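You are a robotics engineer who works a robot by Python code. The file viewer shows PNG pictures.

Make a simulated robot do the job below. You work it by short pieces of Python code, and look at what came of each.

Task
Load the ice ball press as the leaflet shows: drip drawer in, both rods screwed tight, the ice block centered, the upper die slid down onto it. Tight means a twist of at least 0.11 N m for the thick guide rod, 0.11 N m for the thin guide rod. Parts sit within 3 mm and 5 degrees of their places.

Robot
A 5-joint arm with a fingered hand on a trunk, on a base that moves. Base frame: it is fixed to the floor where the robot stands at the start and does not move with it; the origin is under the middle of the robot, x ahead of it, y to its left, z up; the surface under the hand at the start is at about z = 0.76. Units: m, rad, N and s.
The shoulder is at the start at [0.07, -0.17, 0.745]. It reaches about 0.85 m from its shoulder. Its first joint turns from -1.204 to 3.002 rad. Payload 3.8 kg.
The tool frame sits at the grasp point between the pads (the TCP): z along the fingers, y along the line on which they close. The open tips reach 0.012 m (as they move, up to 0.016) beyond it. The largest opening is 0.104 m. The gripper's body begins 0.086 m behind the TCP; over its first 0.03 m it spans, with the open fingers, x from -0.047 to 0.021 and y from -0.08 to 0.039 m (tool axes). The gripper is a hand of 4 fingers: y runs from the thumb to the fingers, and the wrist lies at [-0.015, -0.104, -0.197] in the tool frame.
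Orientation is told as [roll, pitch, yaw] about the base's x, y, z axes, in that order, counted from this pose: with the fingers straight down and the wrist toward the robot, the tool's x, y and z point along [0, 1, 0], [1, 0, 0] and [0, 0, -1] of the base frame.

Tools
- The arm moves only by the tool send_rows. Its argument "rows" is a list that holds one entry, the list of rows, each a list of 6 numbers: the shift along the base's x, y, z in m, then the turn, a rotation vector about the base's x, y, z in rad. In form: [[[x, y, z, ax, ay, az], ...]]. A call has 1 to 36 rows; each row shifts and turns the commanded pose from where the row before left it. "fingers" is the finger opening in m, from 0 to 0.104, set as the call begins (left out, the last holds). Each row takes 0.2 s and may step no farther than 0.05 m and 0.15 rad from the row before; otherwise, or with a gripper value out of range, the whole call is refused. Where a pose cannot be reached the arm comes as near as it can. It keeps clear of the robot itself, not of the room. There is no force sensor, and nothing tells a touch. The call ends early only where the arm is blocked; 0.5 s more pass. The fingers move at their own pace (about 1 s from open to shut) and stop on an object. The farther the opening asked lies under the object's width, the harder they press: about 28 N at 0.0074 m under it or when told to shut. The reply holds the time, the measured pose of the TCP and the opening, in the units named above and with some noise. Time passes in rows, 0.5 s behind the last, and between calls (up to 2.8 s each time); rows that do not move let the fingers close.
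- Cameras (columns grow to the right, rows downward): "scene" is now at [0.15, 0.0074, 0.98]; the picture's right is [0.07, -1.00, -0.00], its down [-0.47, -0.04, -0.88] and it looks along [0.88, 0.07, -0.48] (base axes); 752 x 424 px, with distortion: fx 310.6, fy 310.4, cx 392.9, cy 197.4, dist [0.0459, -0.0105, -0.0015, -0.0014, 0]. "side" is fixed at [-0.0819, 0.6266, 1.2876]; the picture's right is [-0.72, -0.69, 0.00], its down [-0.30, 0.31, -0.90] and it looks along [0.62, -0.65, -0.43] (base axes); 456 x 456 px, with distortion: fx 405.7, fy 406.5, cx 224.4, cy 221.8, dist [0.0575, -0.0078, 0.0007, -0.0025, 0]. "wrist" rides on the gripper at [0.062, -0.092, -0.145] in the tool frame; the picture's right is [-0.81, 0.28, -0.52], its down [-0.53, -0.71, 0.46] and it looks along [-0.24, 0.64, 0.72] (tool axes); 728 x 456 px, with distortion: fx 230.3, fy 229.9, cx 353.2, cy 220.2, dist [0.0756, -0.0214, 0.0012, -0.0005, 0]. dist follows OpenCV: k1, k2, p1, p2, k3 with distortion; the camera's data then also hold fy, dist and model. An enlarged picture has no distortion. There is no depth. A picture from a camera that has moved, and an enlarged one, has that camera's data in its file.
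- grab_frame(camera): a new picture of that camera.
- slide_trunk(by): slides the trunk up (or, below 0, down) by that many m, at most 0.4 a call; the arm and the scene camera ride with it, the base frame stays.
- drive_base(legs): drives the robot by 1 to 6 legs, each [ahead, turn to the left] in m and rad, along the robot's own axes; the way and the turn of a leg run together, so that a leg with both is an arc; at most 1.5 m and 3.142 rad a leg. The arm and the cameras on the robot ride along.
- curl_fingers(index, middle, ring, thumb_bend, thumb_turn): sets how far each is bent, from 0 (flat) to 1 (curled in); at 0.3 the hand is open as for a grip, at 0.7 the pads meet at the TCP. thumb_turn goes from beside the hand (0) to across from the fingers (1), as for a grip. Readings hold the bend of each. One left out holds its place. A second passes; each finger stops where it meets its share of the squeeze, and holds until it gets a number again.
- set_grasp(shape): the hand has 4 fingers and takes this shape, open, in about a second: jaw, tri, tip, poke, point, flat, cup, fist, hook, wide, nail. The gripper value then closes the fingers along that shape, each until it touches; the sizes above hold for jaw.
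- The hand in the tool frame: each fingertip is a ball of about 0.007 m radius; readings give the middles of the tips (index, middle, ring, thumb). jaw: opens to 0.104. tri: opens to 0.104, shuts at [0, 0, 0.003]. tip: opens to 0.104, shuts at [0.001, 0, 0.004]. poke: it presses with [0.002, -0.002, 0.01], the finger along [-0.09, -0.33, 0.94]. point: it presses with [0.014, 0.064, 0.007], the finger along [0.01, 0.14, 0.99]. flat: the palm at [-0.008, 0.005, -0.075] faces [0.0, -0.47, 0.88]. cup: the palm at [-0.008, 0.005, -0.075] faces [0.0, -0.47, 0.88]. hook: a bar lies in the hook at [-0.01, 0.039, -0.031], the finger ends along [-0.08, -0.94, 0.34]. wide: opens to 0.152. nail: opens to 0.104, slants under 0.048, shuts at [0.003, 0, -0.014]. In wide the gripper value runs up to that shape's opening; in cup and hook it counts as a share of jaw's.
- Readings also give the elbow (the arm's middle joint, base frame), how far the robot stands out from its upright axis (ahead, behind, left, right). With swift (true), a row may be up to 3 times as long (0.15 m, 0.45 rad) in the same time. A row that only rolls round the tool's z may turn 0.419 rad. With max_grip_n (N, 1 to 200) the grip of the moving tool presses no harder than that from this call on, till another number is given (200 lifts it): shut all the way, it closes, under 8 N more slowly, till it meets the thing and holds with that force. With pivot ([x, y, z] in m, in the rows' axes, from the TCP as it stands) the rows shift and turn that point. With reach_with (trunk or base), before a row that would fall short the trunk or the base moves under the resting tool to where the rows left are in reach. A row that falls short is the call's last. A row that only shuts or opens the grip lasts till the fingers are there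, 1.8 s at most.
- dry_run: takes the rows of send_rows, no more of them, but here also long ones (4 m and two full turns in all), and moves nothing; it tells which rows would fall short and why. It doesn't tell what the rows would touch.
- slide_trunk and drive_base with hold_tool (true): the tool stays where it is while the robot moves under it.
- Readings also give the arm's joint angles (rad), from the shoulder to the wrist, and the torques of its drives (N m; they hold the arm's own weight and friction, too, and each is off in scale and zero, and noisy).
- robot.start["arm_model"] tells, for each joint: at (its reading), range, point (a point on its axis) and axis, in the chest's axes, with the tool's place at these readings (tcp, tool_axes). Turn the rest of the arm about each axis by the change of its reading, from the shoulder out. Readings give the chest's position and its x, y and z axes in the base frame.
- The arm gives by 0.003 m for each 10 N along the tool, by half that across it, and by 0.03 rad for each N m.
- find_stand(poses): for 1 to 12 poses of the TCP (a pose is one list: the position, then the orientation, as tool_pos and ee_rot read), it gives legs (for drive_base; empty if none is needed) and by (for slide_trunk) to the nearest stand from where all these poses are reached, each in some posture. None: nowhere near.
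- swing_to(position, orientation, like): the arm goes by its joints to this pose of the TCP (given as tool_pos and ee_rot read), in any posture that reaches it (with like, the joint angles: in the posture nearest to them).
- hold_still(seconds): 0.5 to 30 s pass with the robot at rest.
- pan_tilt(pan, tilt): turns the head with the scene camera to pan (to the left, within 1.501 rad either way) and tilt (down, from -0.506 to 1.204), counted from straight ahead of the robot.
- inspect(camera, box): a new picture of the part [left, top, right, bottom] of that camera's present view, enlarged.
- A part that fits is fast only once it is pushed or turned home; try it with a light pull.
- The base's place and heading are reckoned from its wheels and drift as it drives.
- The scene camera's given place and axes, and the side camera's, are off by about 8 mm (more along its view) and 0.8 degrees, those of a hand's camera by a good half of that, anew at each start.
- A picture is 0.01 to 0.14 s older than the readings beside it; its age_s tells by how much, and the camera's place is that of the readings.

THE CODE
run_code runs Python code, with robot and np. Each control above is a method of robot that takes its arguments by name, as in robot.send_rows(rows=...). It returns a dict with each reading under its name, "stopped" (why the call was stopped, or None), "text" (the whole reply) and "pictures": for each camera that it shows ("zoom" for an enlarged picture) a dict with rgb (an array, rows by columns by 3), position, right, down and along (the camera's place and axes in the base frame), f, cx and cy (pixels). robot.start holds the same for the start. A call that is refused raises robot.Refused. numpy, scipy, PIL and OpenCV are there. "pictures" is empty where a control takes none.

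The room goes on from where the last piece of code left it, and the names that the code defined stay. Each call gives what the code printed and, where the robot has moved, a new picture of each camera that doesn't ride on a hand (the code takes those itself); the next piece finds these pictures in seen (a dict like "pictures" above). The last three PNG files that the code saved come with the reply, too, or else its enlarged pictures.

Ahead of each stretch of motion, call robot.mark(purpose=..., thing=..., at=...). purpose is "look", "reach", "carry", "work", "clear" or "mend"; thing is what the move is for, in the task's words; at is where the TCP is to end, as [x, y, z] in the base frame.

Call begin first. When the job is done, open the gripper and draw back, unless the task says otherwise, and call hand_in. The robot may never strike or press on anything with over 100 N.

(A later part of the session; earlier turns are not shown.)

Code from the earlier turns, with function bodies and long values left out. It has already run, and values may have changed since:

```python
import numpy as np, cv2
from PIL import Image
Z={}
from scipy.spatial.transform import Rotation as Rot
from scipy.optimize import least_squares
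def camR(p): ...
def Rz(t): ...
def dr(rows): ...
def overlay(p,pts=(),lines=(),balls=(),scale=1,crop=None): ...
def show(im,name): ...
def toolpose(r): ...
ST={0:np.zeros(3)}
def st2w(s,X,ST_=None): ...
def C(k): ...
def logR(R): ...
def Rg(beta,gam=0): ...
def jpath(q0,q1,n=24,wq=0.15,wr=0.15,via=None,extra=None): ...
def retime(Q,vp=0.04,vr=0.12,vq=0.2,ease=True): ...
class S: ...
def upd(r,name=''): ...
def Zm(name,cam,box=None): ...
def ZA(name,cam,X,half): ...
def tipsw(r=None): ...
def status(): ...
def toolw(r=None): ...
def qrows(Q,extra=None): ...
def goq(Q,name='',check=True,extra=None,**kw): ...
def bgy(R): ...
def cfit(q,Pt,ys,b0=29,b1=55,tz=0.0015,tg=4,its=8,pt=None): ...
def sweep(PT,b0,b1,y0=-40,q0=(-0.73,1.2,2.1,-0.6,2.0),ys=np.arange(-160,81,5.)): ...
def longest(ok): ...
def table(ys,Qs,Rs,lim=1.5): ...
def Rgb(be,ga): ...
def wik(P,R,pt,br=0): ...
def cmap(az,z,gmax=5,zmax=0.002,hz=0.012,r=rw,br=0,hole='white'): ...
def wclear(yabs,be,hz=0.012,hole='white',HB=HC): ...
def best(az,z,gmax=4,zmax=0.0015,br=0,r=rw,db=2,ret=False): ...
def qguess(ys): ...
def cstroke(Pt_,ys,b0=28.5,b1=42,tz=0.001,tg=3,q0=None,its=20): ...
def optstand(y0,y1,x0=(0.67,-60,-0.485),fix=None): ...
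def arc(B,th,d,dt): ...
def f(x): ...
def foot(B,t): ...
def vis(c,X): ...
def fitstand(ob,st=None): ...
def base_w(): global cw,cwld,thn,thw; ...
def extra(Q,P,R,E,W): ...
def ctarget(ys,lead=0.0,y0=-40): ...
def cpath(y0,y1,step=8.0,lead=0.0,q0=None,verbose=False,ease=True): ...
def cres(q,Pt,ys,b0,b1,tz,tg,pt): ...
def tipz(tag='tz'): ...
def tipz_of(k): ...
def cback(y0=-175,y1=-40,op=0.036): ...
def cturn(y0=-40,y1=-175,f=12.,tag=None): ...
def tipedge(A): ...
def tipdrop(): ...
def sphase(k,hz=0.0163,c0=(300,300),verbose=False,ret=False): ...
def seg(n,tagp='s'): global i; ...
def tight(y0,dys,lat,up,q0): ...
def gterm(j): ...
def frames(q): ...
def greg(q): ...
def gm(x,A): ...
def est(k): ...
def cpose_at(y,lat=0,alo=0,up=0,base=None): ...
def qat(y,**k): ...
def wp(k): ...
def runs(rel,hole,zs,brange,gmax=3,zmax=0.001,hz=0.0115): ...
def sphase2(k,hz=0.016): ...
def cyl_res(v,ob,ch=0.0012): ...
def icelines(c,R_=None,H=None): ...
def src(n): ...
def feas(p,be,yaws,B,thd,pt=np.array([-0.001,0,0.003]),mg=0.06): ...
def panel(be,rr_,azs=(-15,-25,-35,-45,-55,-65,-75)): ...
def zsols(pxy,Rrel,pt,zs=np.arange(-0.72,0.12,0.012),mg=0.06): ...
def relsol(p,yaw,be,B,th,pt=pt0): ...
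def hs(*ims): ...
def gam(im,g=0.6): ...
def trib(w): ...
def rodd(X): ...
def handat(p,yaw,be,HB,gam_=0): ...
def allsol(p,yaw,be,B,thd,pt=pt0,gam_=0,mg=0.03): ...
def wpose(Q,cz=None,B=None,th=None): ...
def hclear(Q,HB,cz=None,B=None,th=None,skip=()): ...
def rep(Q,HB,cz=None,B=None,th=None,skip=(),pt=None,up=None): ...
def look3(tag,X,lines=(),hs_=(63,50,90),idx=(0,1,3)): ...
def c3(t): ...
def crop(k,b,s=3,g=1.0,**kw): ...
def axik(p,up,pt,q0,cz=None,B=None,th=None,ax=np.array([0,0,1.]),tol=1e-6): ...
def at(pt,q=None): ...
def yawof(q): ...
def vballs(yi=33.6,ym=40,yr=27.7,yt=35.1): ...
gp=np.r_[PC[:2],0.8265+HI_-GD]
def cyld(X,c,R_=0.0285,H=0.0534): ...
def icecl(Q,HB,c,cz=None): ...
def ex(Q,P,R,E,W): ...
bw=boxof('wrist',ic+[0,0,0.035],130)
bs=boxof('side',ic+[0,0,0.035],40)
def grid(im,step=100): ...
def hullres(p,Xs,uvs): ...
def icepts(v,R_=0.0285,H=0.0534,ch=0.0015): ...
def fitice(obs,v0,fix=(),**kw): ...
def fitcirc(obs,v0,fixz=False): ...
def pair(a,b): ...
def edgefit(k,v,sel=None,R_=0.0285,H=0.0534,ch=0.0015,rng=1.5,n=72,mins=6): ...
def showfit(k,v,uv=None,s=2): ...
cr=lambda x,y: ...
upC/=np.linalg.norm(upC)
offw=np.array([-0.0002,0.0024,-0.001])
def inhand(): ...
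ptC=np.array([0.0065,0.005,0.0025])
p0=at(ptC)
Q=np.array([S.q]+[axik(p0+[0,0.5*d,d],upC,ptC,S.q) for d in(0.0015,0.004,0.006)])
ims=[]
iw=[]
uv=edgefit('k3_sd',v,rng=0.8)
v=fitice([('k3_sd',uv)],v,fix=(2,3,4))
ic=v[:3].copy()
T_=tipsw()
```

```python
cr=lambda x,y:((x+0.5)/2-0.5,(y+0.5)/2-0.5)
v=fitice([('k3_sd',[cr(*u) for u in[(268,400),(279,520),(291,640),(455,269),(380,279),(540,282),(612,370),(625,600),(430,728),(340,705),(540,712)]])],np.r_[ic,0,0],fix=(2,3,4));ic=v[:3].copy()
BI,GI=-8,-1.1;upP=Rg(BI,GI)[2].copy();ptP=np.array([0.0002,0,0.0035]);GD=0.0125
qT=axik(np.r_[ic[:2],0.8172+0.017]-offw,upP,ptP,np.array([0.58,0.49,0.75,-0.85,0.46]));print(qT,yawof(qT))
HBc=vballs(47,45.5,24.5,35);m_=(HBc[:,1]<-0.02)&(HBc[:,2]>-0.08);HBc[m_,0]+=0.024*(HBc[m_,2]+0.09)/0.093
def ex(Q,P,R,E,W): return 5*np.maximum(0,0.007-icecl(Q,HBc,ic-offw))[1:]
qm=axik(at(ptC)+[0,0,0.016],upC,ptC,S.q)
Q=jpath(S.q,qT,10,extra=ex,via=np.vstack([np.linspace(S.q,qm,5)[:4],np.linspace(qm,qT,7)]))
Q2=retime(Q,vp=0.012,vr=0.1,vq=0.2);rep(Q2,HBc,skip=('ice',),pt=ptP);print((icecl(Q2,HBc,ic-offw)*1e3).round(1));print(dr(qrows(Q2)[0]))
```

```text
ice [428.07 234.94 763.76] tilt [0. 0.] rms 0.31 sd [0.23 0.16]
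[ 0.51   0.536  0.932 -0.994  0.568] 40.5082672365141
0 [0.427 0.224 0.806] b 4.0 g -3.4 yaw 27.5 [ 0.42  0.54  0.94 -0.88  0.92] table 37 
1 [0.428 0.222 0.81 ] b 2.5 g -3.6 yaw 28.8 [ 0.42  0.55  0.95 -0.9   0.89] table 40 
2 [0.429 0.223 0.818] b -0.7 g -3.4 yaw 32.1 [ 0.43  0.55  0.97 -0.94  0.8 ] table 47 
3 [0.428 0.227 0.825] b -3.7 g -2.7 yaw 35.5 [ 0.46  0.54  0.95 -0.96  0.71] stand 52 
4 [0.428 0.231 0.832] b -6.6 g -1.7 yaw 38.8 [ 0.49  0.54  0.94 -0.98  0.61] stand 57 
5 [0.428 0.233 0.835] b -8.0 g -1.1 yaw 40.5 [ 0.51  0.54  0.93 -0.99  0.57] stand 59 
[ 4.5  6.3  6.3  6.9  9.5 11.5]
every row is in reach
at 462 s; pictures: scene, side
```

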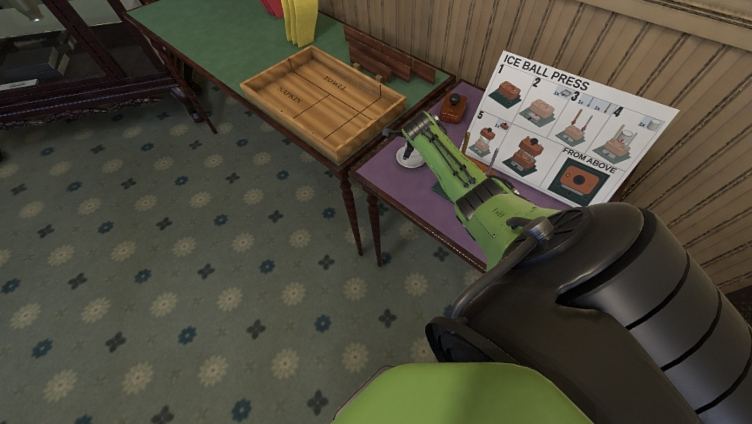

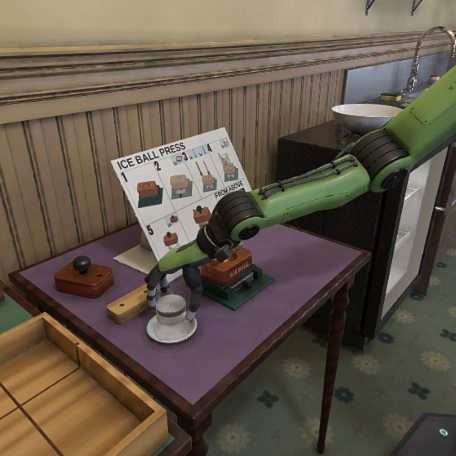

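```python
qT=axik(np.r_[ic[:2],0.8172+0.020]-offw,upP,ptP,qT)
Q=jpath(S.q,qT,10,extra=ex,via=np.vstack([np.linspace(S.q,qm,5)[:4],np.linspace(qm,qT,7)]))
Q2=retime(Q,vp=0.012,vr=0.1,vq=0.2);print((icecl(Q2,HBc,ic-offw)*1e3).round(1))
goq(Q2,'over ice 3')
upd(robot.set_grasp(shape='tip'),'tip');status();print(S.r['fingertips'],S.r['bend'])
look3('l0',ic+[0,0,0.05],icelines(ic),(45,45,130),idx=(0,3))
```

```text
[ 4.5  6.2  6.3  7.4 11.1 13.7]
t 463.7 tcp [0.417 0.24  0.842] rpy [-7.9 -1.1 41.5] open 0.07 | cz 1.3174 (1.3165) th 85.97 | meas-cmd [-0.   2.6 -0.6] [0.1  0.03 0.12] dq [ 0.008 -0.001 -0.011  0.005 -0.005] tau [11.25  7.96  4.17  0.41  0.15]
t 464.6 tcp [0.417 0.24  0.842] rpy [-7.9 -1.1 41.5] open 0.0963 | cz 1.3174 (1.3165) th 85.97 | meas-cmd [-0.1  2.3 -0.7] [0.1  0.03 0.12] dq [ 0.008 -0.001 -0.011  0.005 -0.003] tau [11.93  8.51  3.49  0.48  0.08]
[[0.0008, 0.0575, 0.0018], [-0.0092, -0.0033, -0.0444], [-0.0254, -0.0084, -0.0509], [0.0004, -0.0604, 0.0026]] [0.32, 0.92, 0.93, 0.33, 0.97]
at 465 s; pictures: scene, side, a.png, b.png, c.png
```

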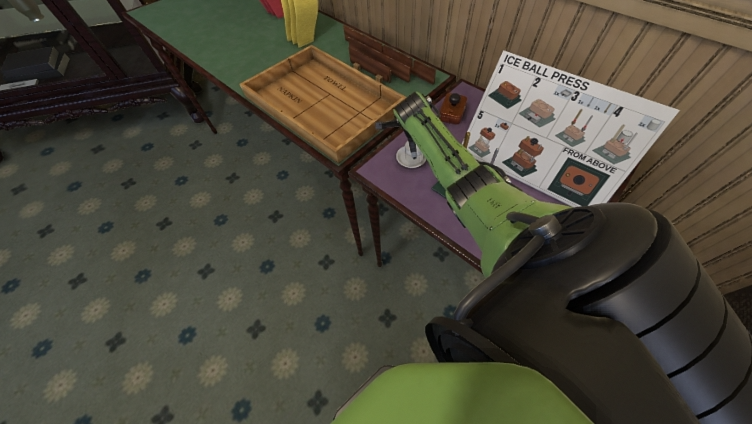

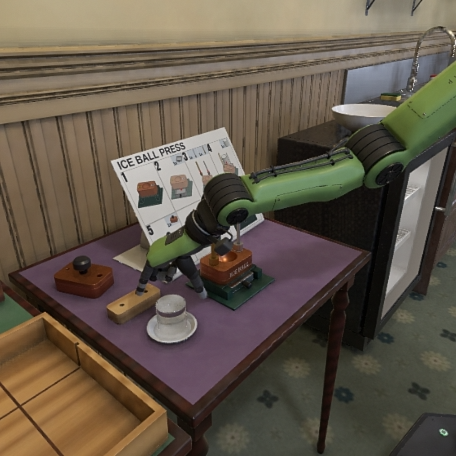

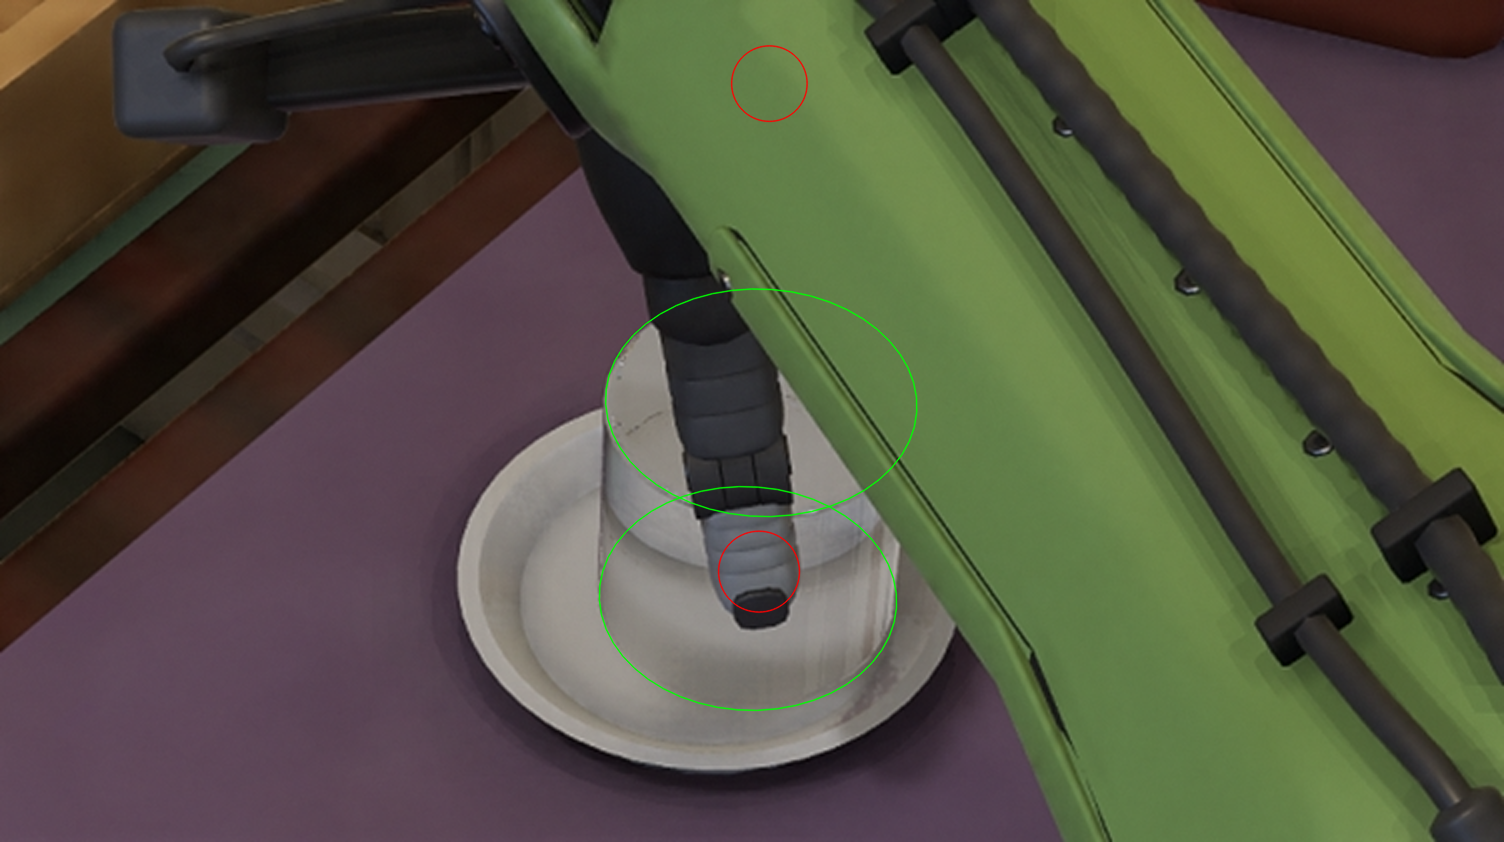

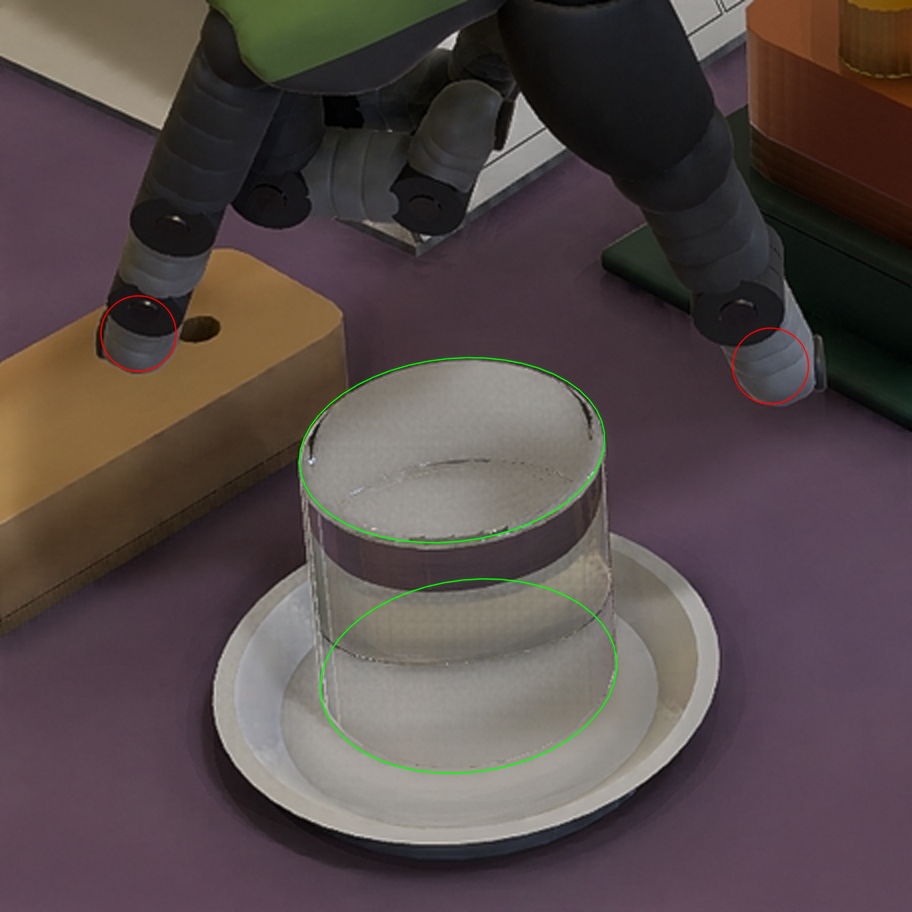

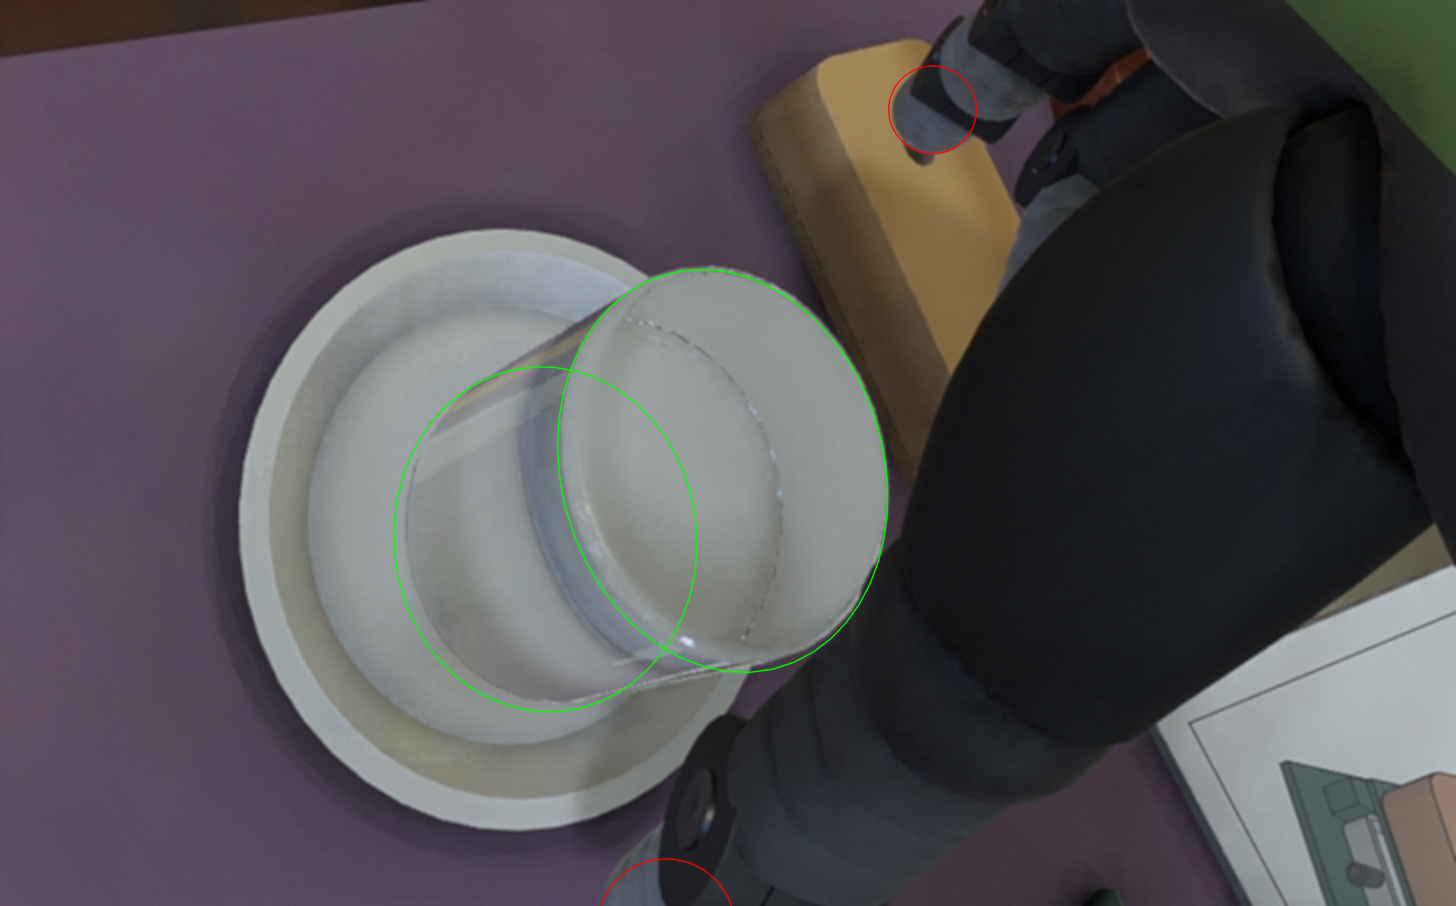

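```python
robot.mark(purpose='reach',thing='ice block',at=[round(float(x),3) for x in np.r_[ic[:2],0.808]])
p0=at(ptP);p1=np.r_[ic[:2],0.8172-GD]-offw
Q=np.array([S.q]+[axik(p0+(p1-p0)*s,upP,ptP,S.q) for s in(0.1,0.35,0.65,0.9,1.0)]);print([round(yawof(q),1) for q in Q])
goq(Q,'down to ice',fingers=0.066);print(S.r['fingertips'],S.r['bend'])
Pw,Rw=toolw();print('ice in tool',(Rw.T@(np.r_[ic[:2],Pw[2]-0.0035]-Pw)*1e3).round(1))
look3('l1',ic+[0,0,0.035],icelines(ic),(32,38,110),idx=(0,3))
```

```text
[40.2, 40.5, 41.3, 42.1, 42.9, 43.2]
t 466.3 tcp [0.416 0.24  0.809] rpy [-8.  -0.9 44.4] open 0.068 | cz 1.3174 (1.3165) th 85.97 | meas-cmd [-0.9  2.6 -1. ] [-0.1   0.16  0.03] dq [ 0.017 -0.003 -0.027  0.01  -0.01 ] tau [12.2   7.86  3.91  0.57  0.11]
[[-0.0001, 0.0405, 0.0043], [-0.009, -0.0046, -0.0469], [-0.0255, -0.007, -0.0553], [0.0001, -0.041, 0.0028]] [0.44, 0.93, 0.95, 0.43, 1.0]
ice in tool [-0.4  0.5  3.6]
at 466 s; pictures: scene, side, a.png, b.png, c.png
```

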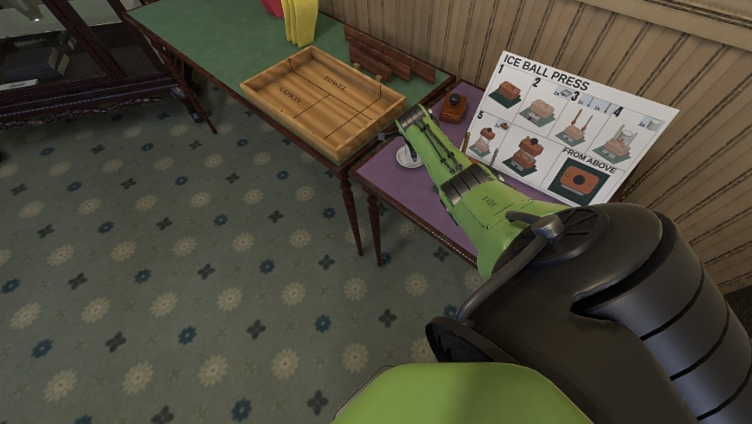

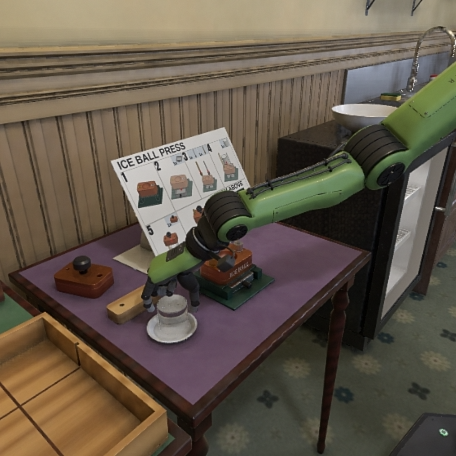

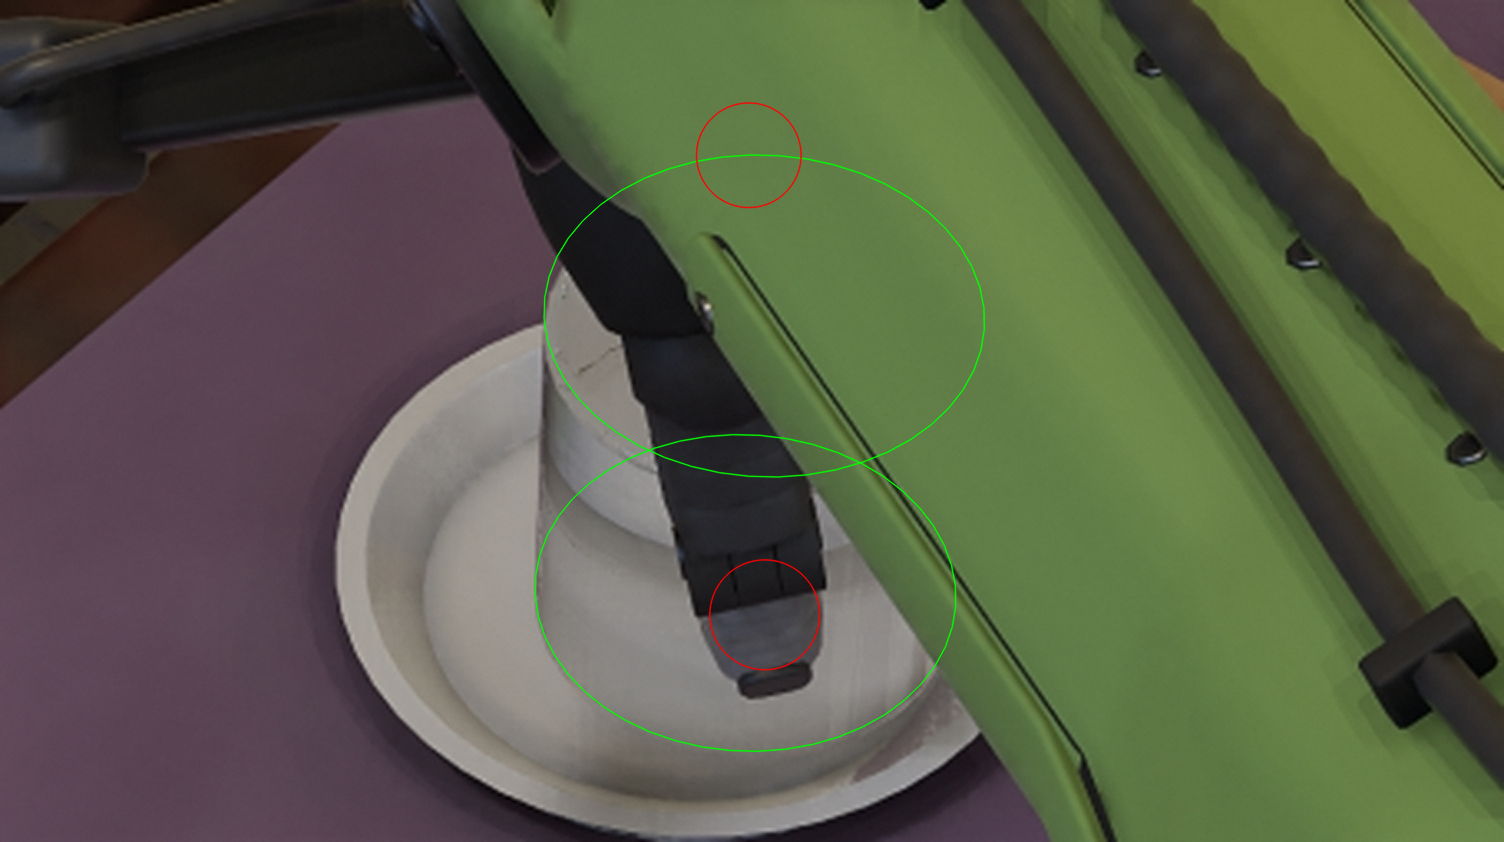

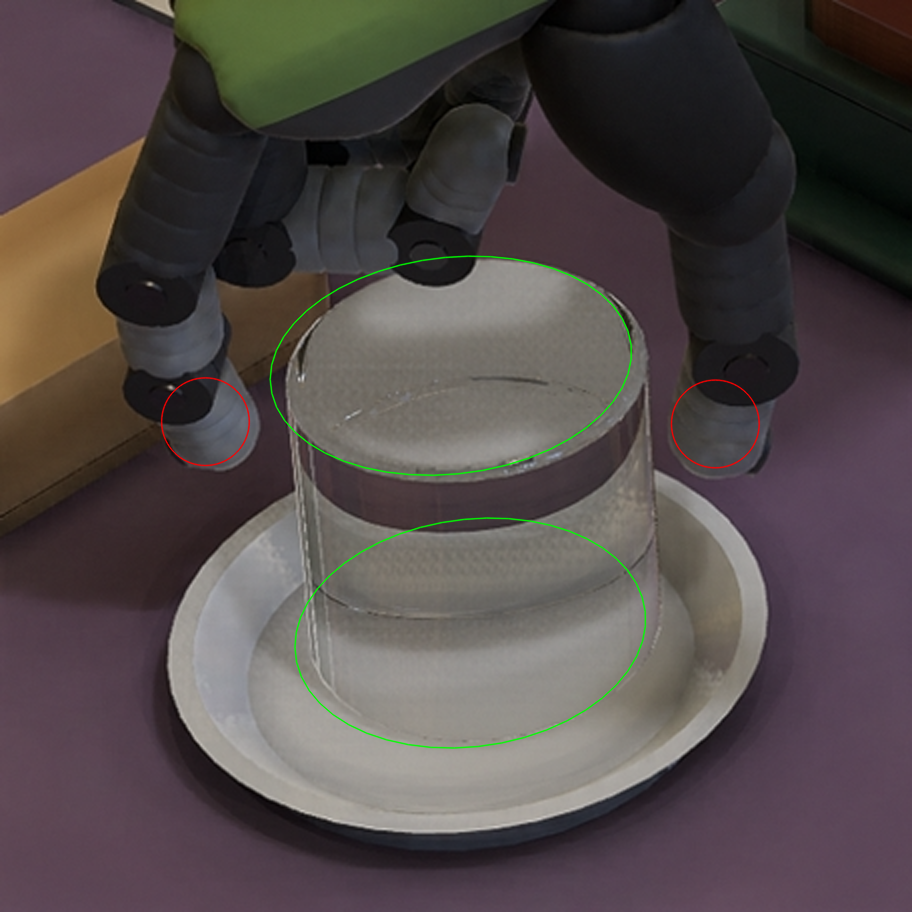

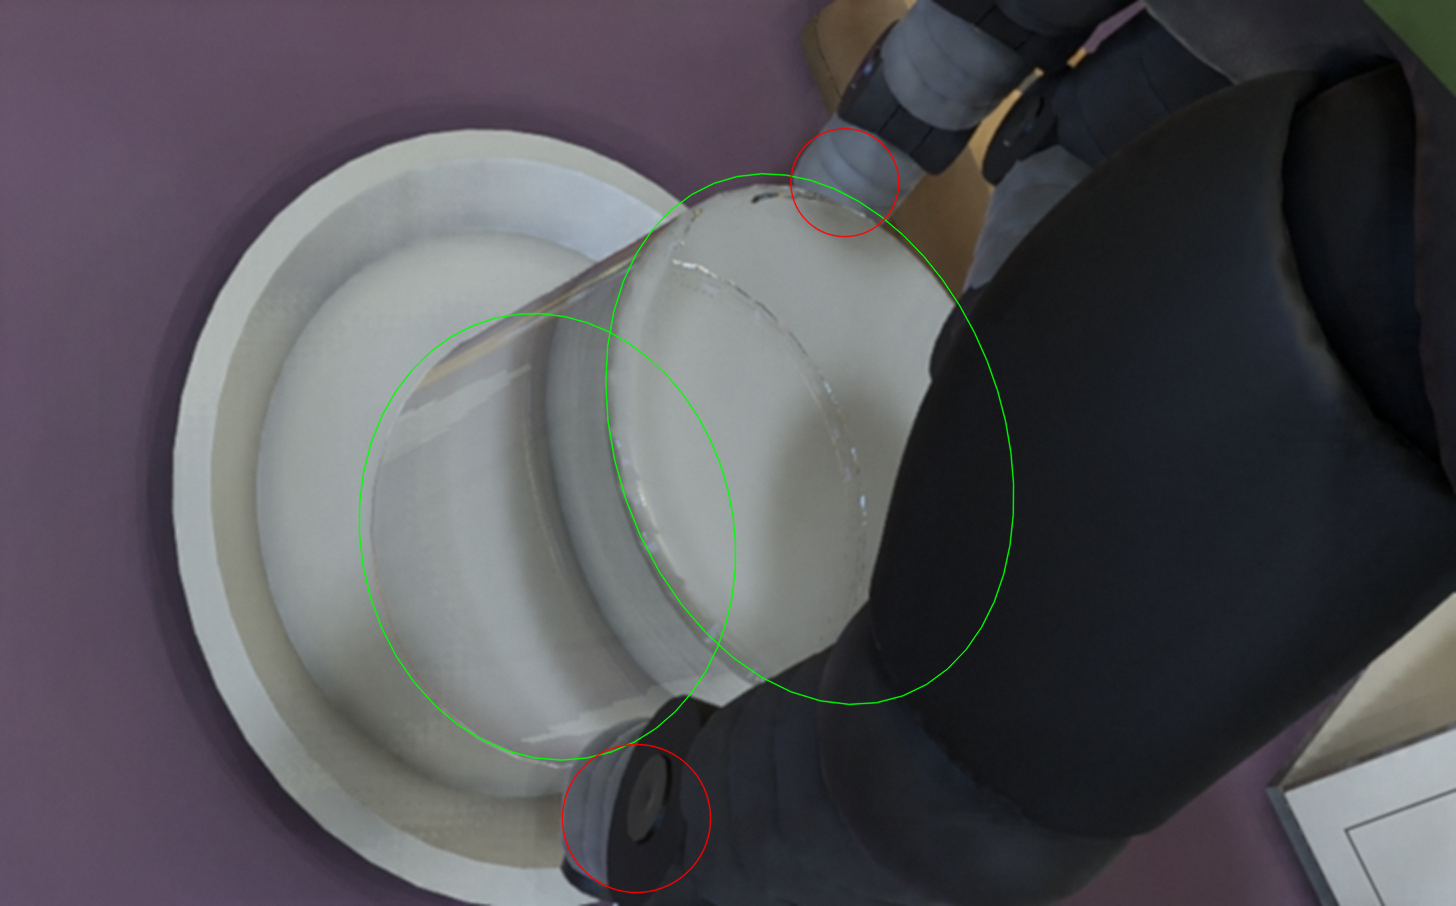

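```python
def toolof(k):
    p=Z[k];r=p['reading'];P,R=toolpose(r);v=ST[p['stand']];return st2w(p['stand'],P),Rz(v[2])@R
ks=[k for k in Z if Z[k]['cam']=='wrist' and Z[k]['stand']==6 and not k.startswith('_')]
Mo=[];MR=[]
for k in ks:
    c=C(k);P,R=toolof(k);Mo.append(R.T@(c['position']-P));MR.append(R.T@camR(c))
Mo=np.array(Mo);print(len(ks),(Mo.mean(0)*1e3).round(2),(Mo.std(0)*1e3).round(2))
def CW(k):
    """wrist picture with the camera put where the mean mount says"""
    c=dict(C(k));P,R=toolof(k);c['position']=P+R@Mo.mean(0);return c
rv=Rot.from_matrix(np.array(MR));print('axes spread',np.degrees((rv*rv.mean().inv()).as_rotvec().std(0)).round(2))
MRm=rv.mean().as_matrix()
def CW(k):
    c=dict(C(k));P,R=toolof(k);c['position']=P+R@Mo.mean(0);Q_=R@MRm;c.update(right=Q_[:,0],down=Q_[:,1],along=Q_[:,2]);return c
print([ (k,np.degrees(logR(MRm.T@m)).round(2).tolist()) for k,m in list(zip(ks,MR))[-4:]])
```

```text
85 [  60.96  -83.77 -140.6 ] [1.   0.96 0.92]
axes spread [0.08 0.09 0.08]
[('k2_w', [0.04, -0.11, 0.04]), ('k3_w', [0.03, -0.11, 0.04]), ('l0_w', [-0.17, -0.05, 0.1]), ('l1_w', [0.07, -0.04, -0.1])]
at 466 s; pictures: none, as the robot has not moved
```

```python
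icn=np.array([0.4265,0.2333,0.76376])
look3('m0',icn+[0,0,0.03],icelines(icn))
print(tipsw())
```

```text
[[0.457 0.263 0.806]
 [0.425 0.23  0.857]
 [0.433 0.217 0.867]
 [0.397 0.207 0.806]]
at 466 s; pictures: a.png, b.png, c.png
```

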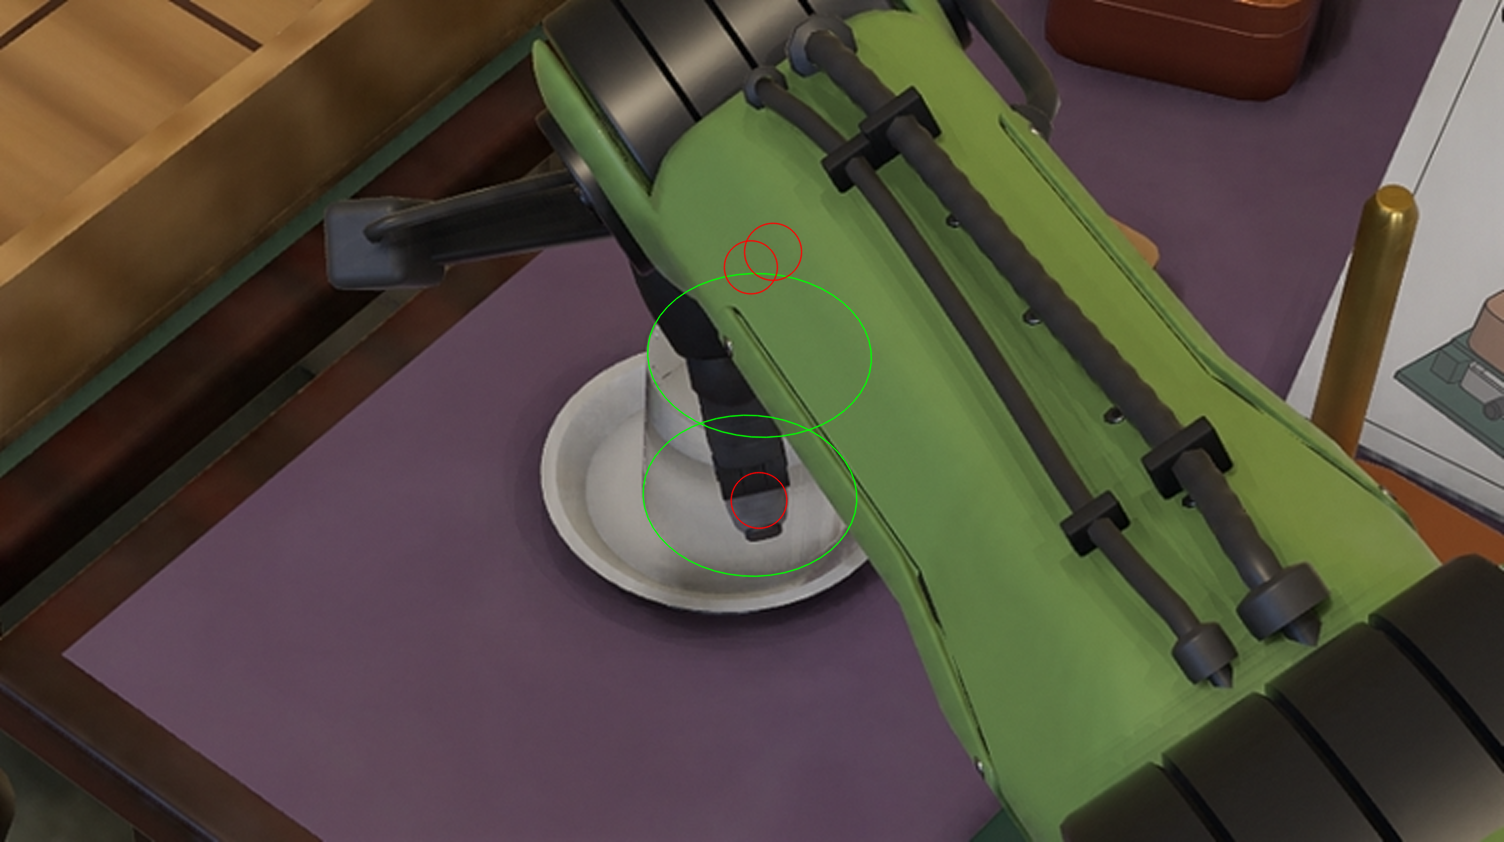

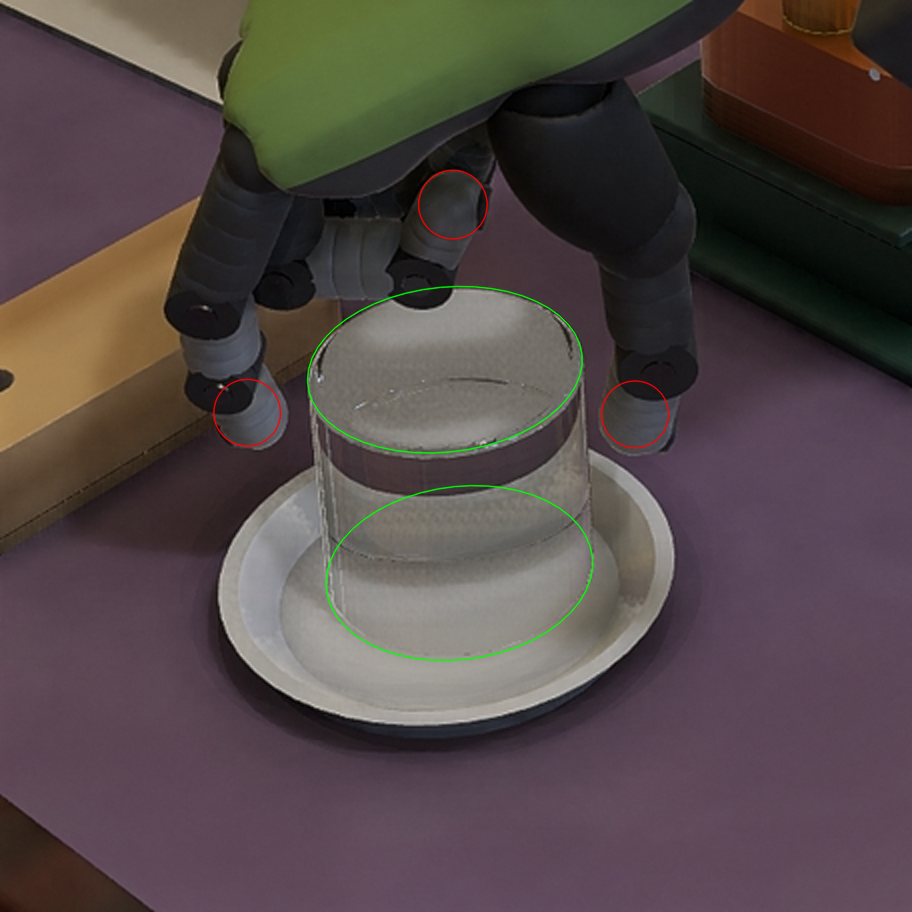

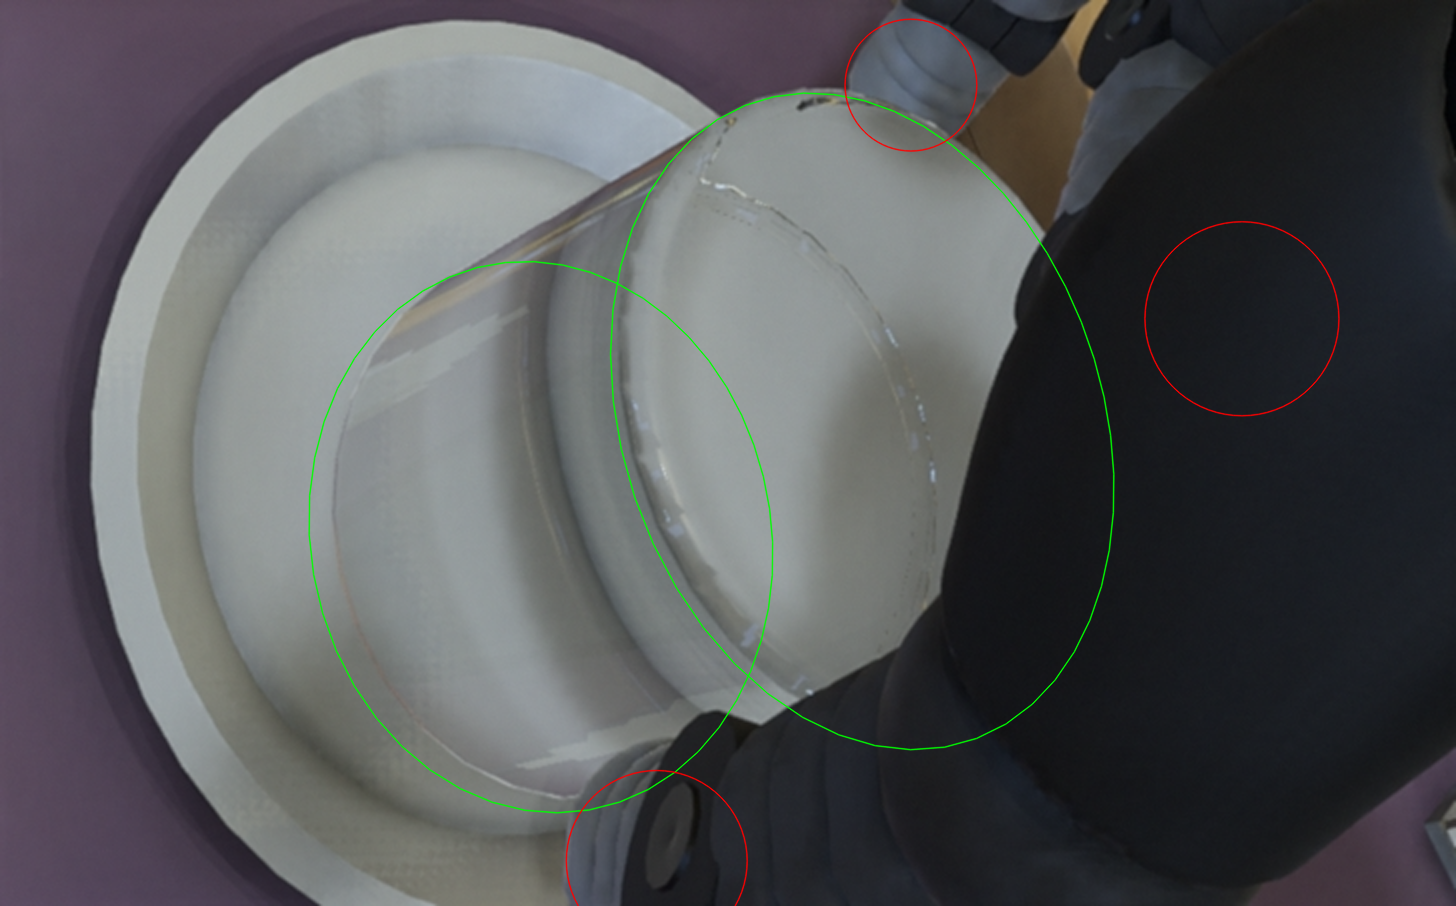

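```python
uv=np.array([(700,132),(620,178),(540,222),(460,268),(415,302),(375,355),(345,425),(333,500),(340,580),(368,660),(420,730),(490,780),(550,797),(760,97),(810,88),(860,95),(935,124),(1000,180),(1040,228)])/2
show(overlay(C('m0_w'),scale=2),'a.png')
im=np.array(Image.open('a.png').convert('RGB'))
for u in uv*2: cv2.circle(im,(int(u[0]),int(u[1])),2,(255,0,0),-1)
Image.fromarray(im).save('a.png')
```

```text
at 466 s; pictures: a.png
```

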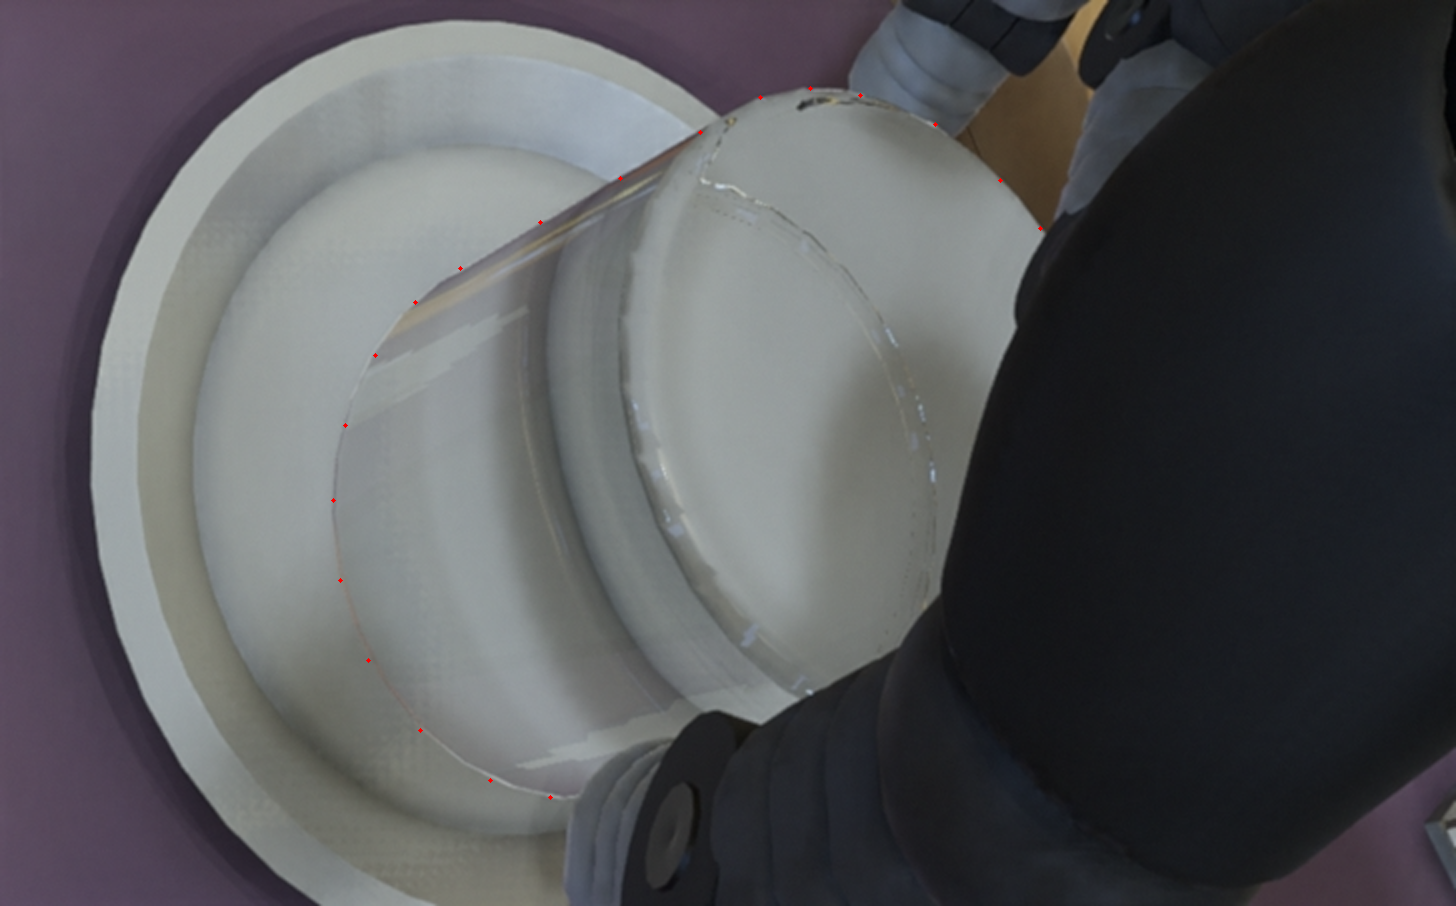

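```python
def fit_w(k,uv,free=(0,1,2),cam=None,**kw):
    p=cam or CW(k);P,R=toolof(k)
    v0=np.array([*icn,0,0]);fr=list(free)
    def f(x):
        v=v0.copy();v[fr]=x;return hullres(p,icepts(v,**kw),uv)
    st=np.array([1e-4,1e-4,1e-4,2e-3,2e-3])[fr]
    s=least_squares(f,v0[fr],x_scale=st*10,jac=lambda x:np.stack([(f(x+d)-f(x-d))/(2*abs(d).sum()) for d in np.diag(st)],1))
    v=v0.copy();v[fr]=s.x
    ax=Rot.from_rotvec([v[3],v[4],0]).as_matrix()[:,2]
    c=v[:3]+ax*0.0415
    print('ice',(v[:3]*1e3).round(2),np.degrees(v[3:]).round(2),'rms %.2f'%s.fun.std(),'axis pt in tool',((c-P)@R*1e3).round(2),'axis',(ax@R).round(3))
    return v
print((Mo.mean(0)*1e3).round(2),(Mo.std(0)*1e3).round(2),len(Mo))
for fr in((0,1),(0,1,2),(0,1,2,3,4)):
    fit_w('m0_w',uv,fr);fit_w('m0_w',uv,fr,cam=C('m0_w'))
uv1=np.array([(680,210),(600,258),(500,318),(440,360),(400,415),(378,480),(371,530),(385,610),(430,690),(490,745),(560,765),(720,193),(770,185),(830,196),(890,232),(940,285)])/2
for fr in((0,1),(0,1,2)):
    fit_w('l1_w',uv1,fr)
print(Z['m0_w']['reading']['fingertips'],Z['l1_w']['reading']['fingertips'])
```

```text
[  60.96  -83.77 -140.6 ] [1.   0.96 0.92] 85
ice [427.88 233.4  763.76] [0. 0.] rms 0.19 axis pt in tool [-1.38 -0.69  4.16] axis [-0.139  0.016 -0.99 ]
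ice [428.66 233.62 763.76] [0. 0.] rms 0.22 axis pt in tool [-1.74  0.02  4.22] axis [-0.139  0.016 -0.99 ]
ice [427.4  233.27 764.59] [0. 0.] rms 0.15 axis pt in tool [-1.26 -1.12  3.3 ] axis [-0.139  0.016 -0.99 ]
ice [427.93 233.43 764.99] [0. 0.] rms 0.15 axis pt in tool [-1.56 -0.61  2.95] axis [-0.139  0.016 -0.99 ]
ice [427.42 233.28 764.85] [ 0.12 -0.66] rms 0.15 axis pt in tool [-1.05 -1.5   3.  ] axis [-0.132  0.006 -0.991]
ice [427.96 233.43 765.24] [ 0.1  -0.63] rms 0.15 axis pt in tool [-1.35 -0.97  2.66] axis [-0.132  0.007 -0.991]
ice [428.14 233.59 763.76] [0. 0.] rms 0.19 axis pt in tool [-1.42 -0.38  4.17] axis [-0.139  0.016 -0.99 ]
ice [427.83 233.5  764.3 ] [0. 0.] rms 0.18 axis pt in tool [-1.34 -0.66  3.61] axis [-0.139  0.016 -0.99 ]
[[-0.0001, 0.0405, 0.0043], [-0.009, -0.0046, -0.0469], [-0.0255, -0.007, -0.0553], [0.0001, -0.041, 0.0028]] [[-0.0001, 0.0405, 0.0043], [-0.009, -0.0046, -0.0469], [-0.0255, -0.007, -0.0553], [0.0001, -0.041, 0.0028]]
at 466 s; pictures: none, as the robot has not moved
```

```python
T_=tipsw()
ZA('m1_sc','scene',icn+[0,0,0.025],32)
p=C('m1_sc')
show(overlay(p,scale=2,balls=[(T_[3],0.007)],lines=icelines(icn)),'a.png')
show(overlay(p,scale=2),'b.png')
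print(p['position'],p['f'])
ZA('m1_w','wrist',T_[0],36)
P,R=toolof('m1_w')
show(overlay(CW('m1_w'),scale=2,balls=[(P+R@np.array([0,0.0405,0.0040]),0.007)]),'c.png')
```

```text
[-0.09  -0.179  1.506] 3638.8
at 466 s; pictures: a.png, b.png, c.png
```

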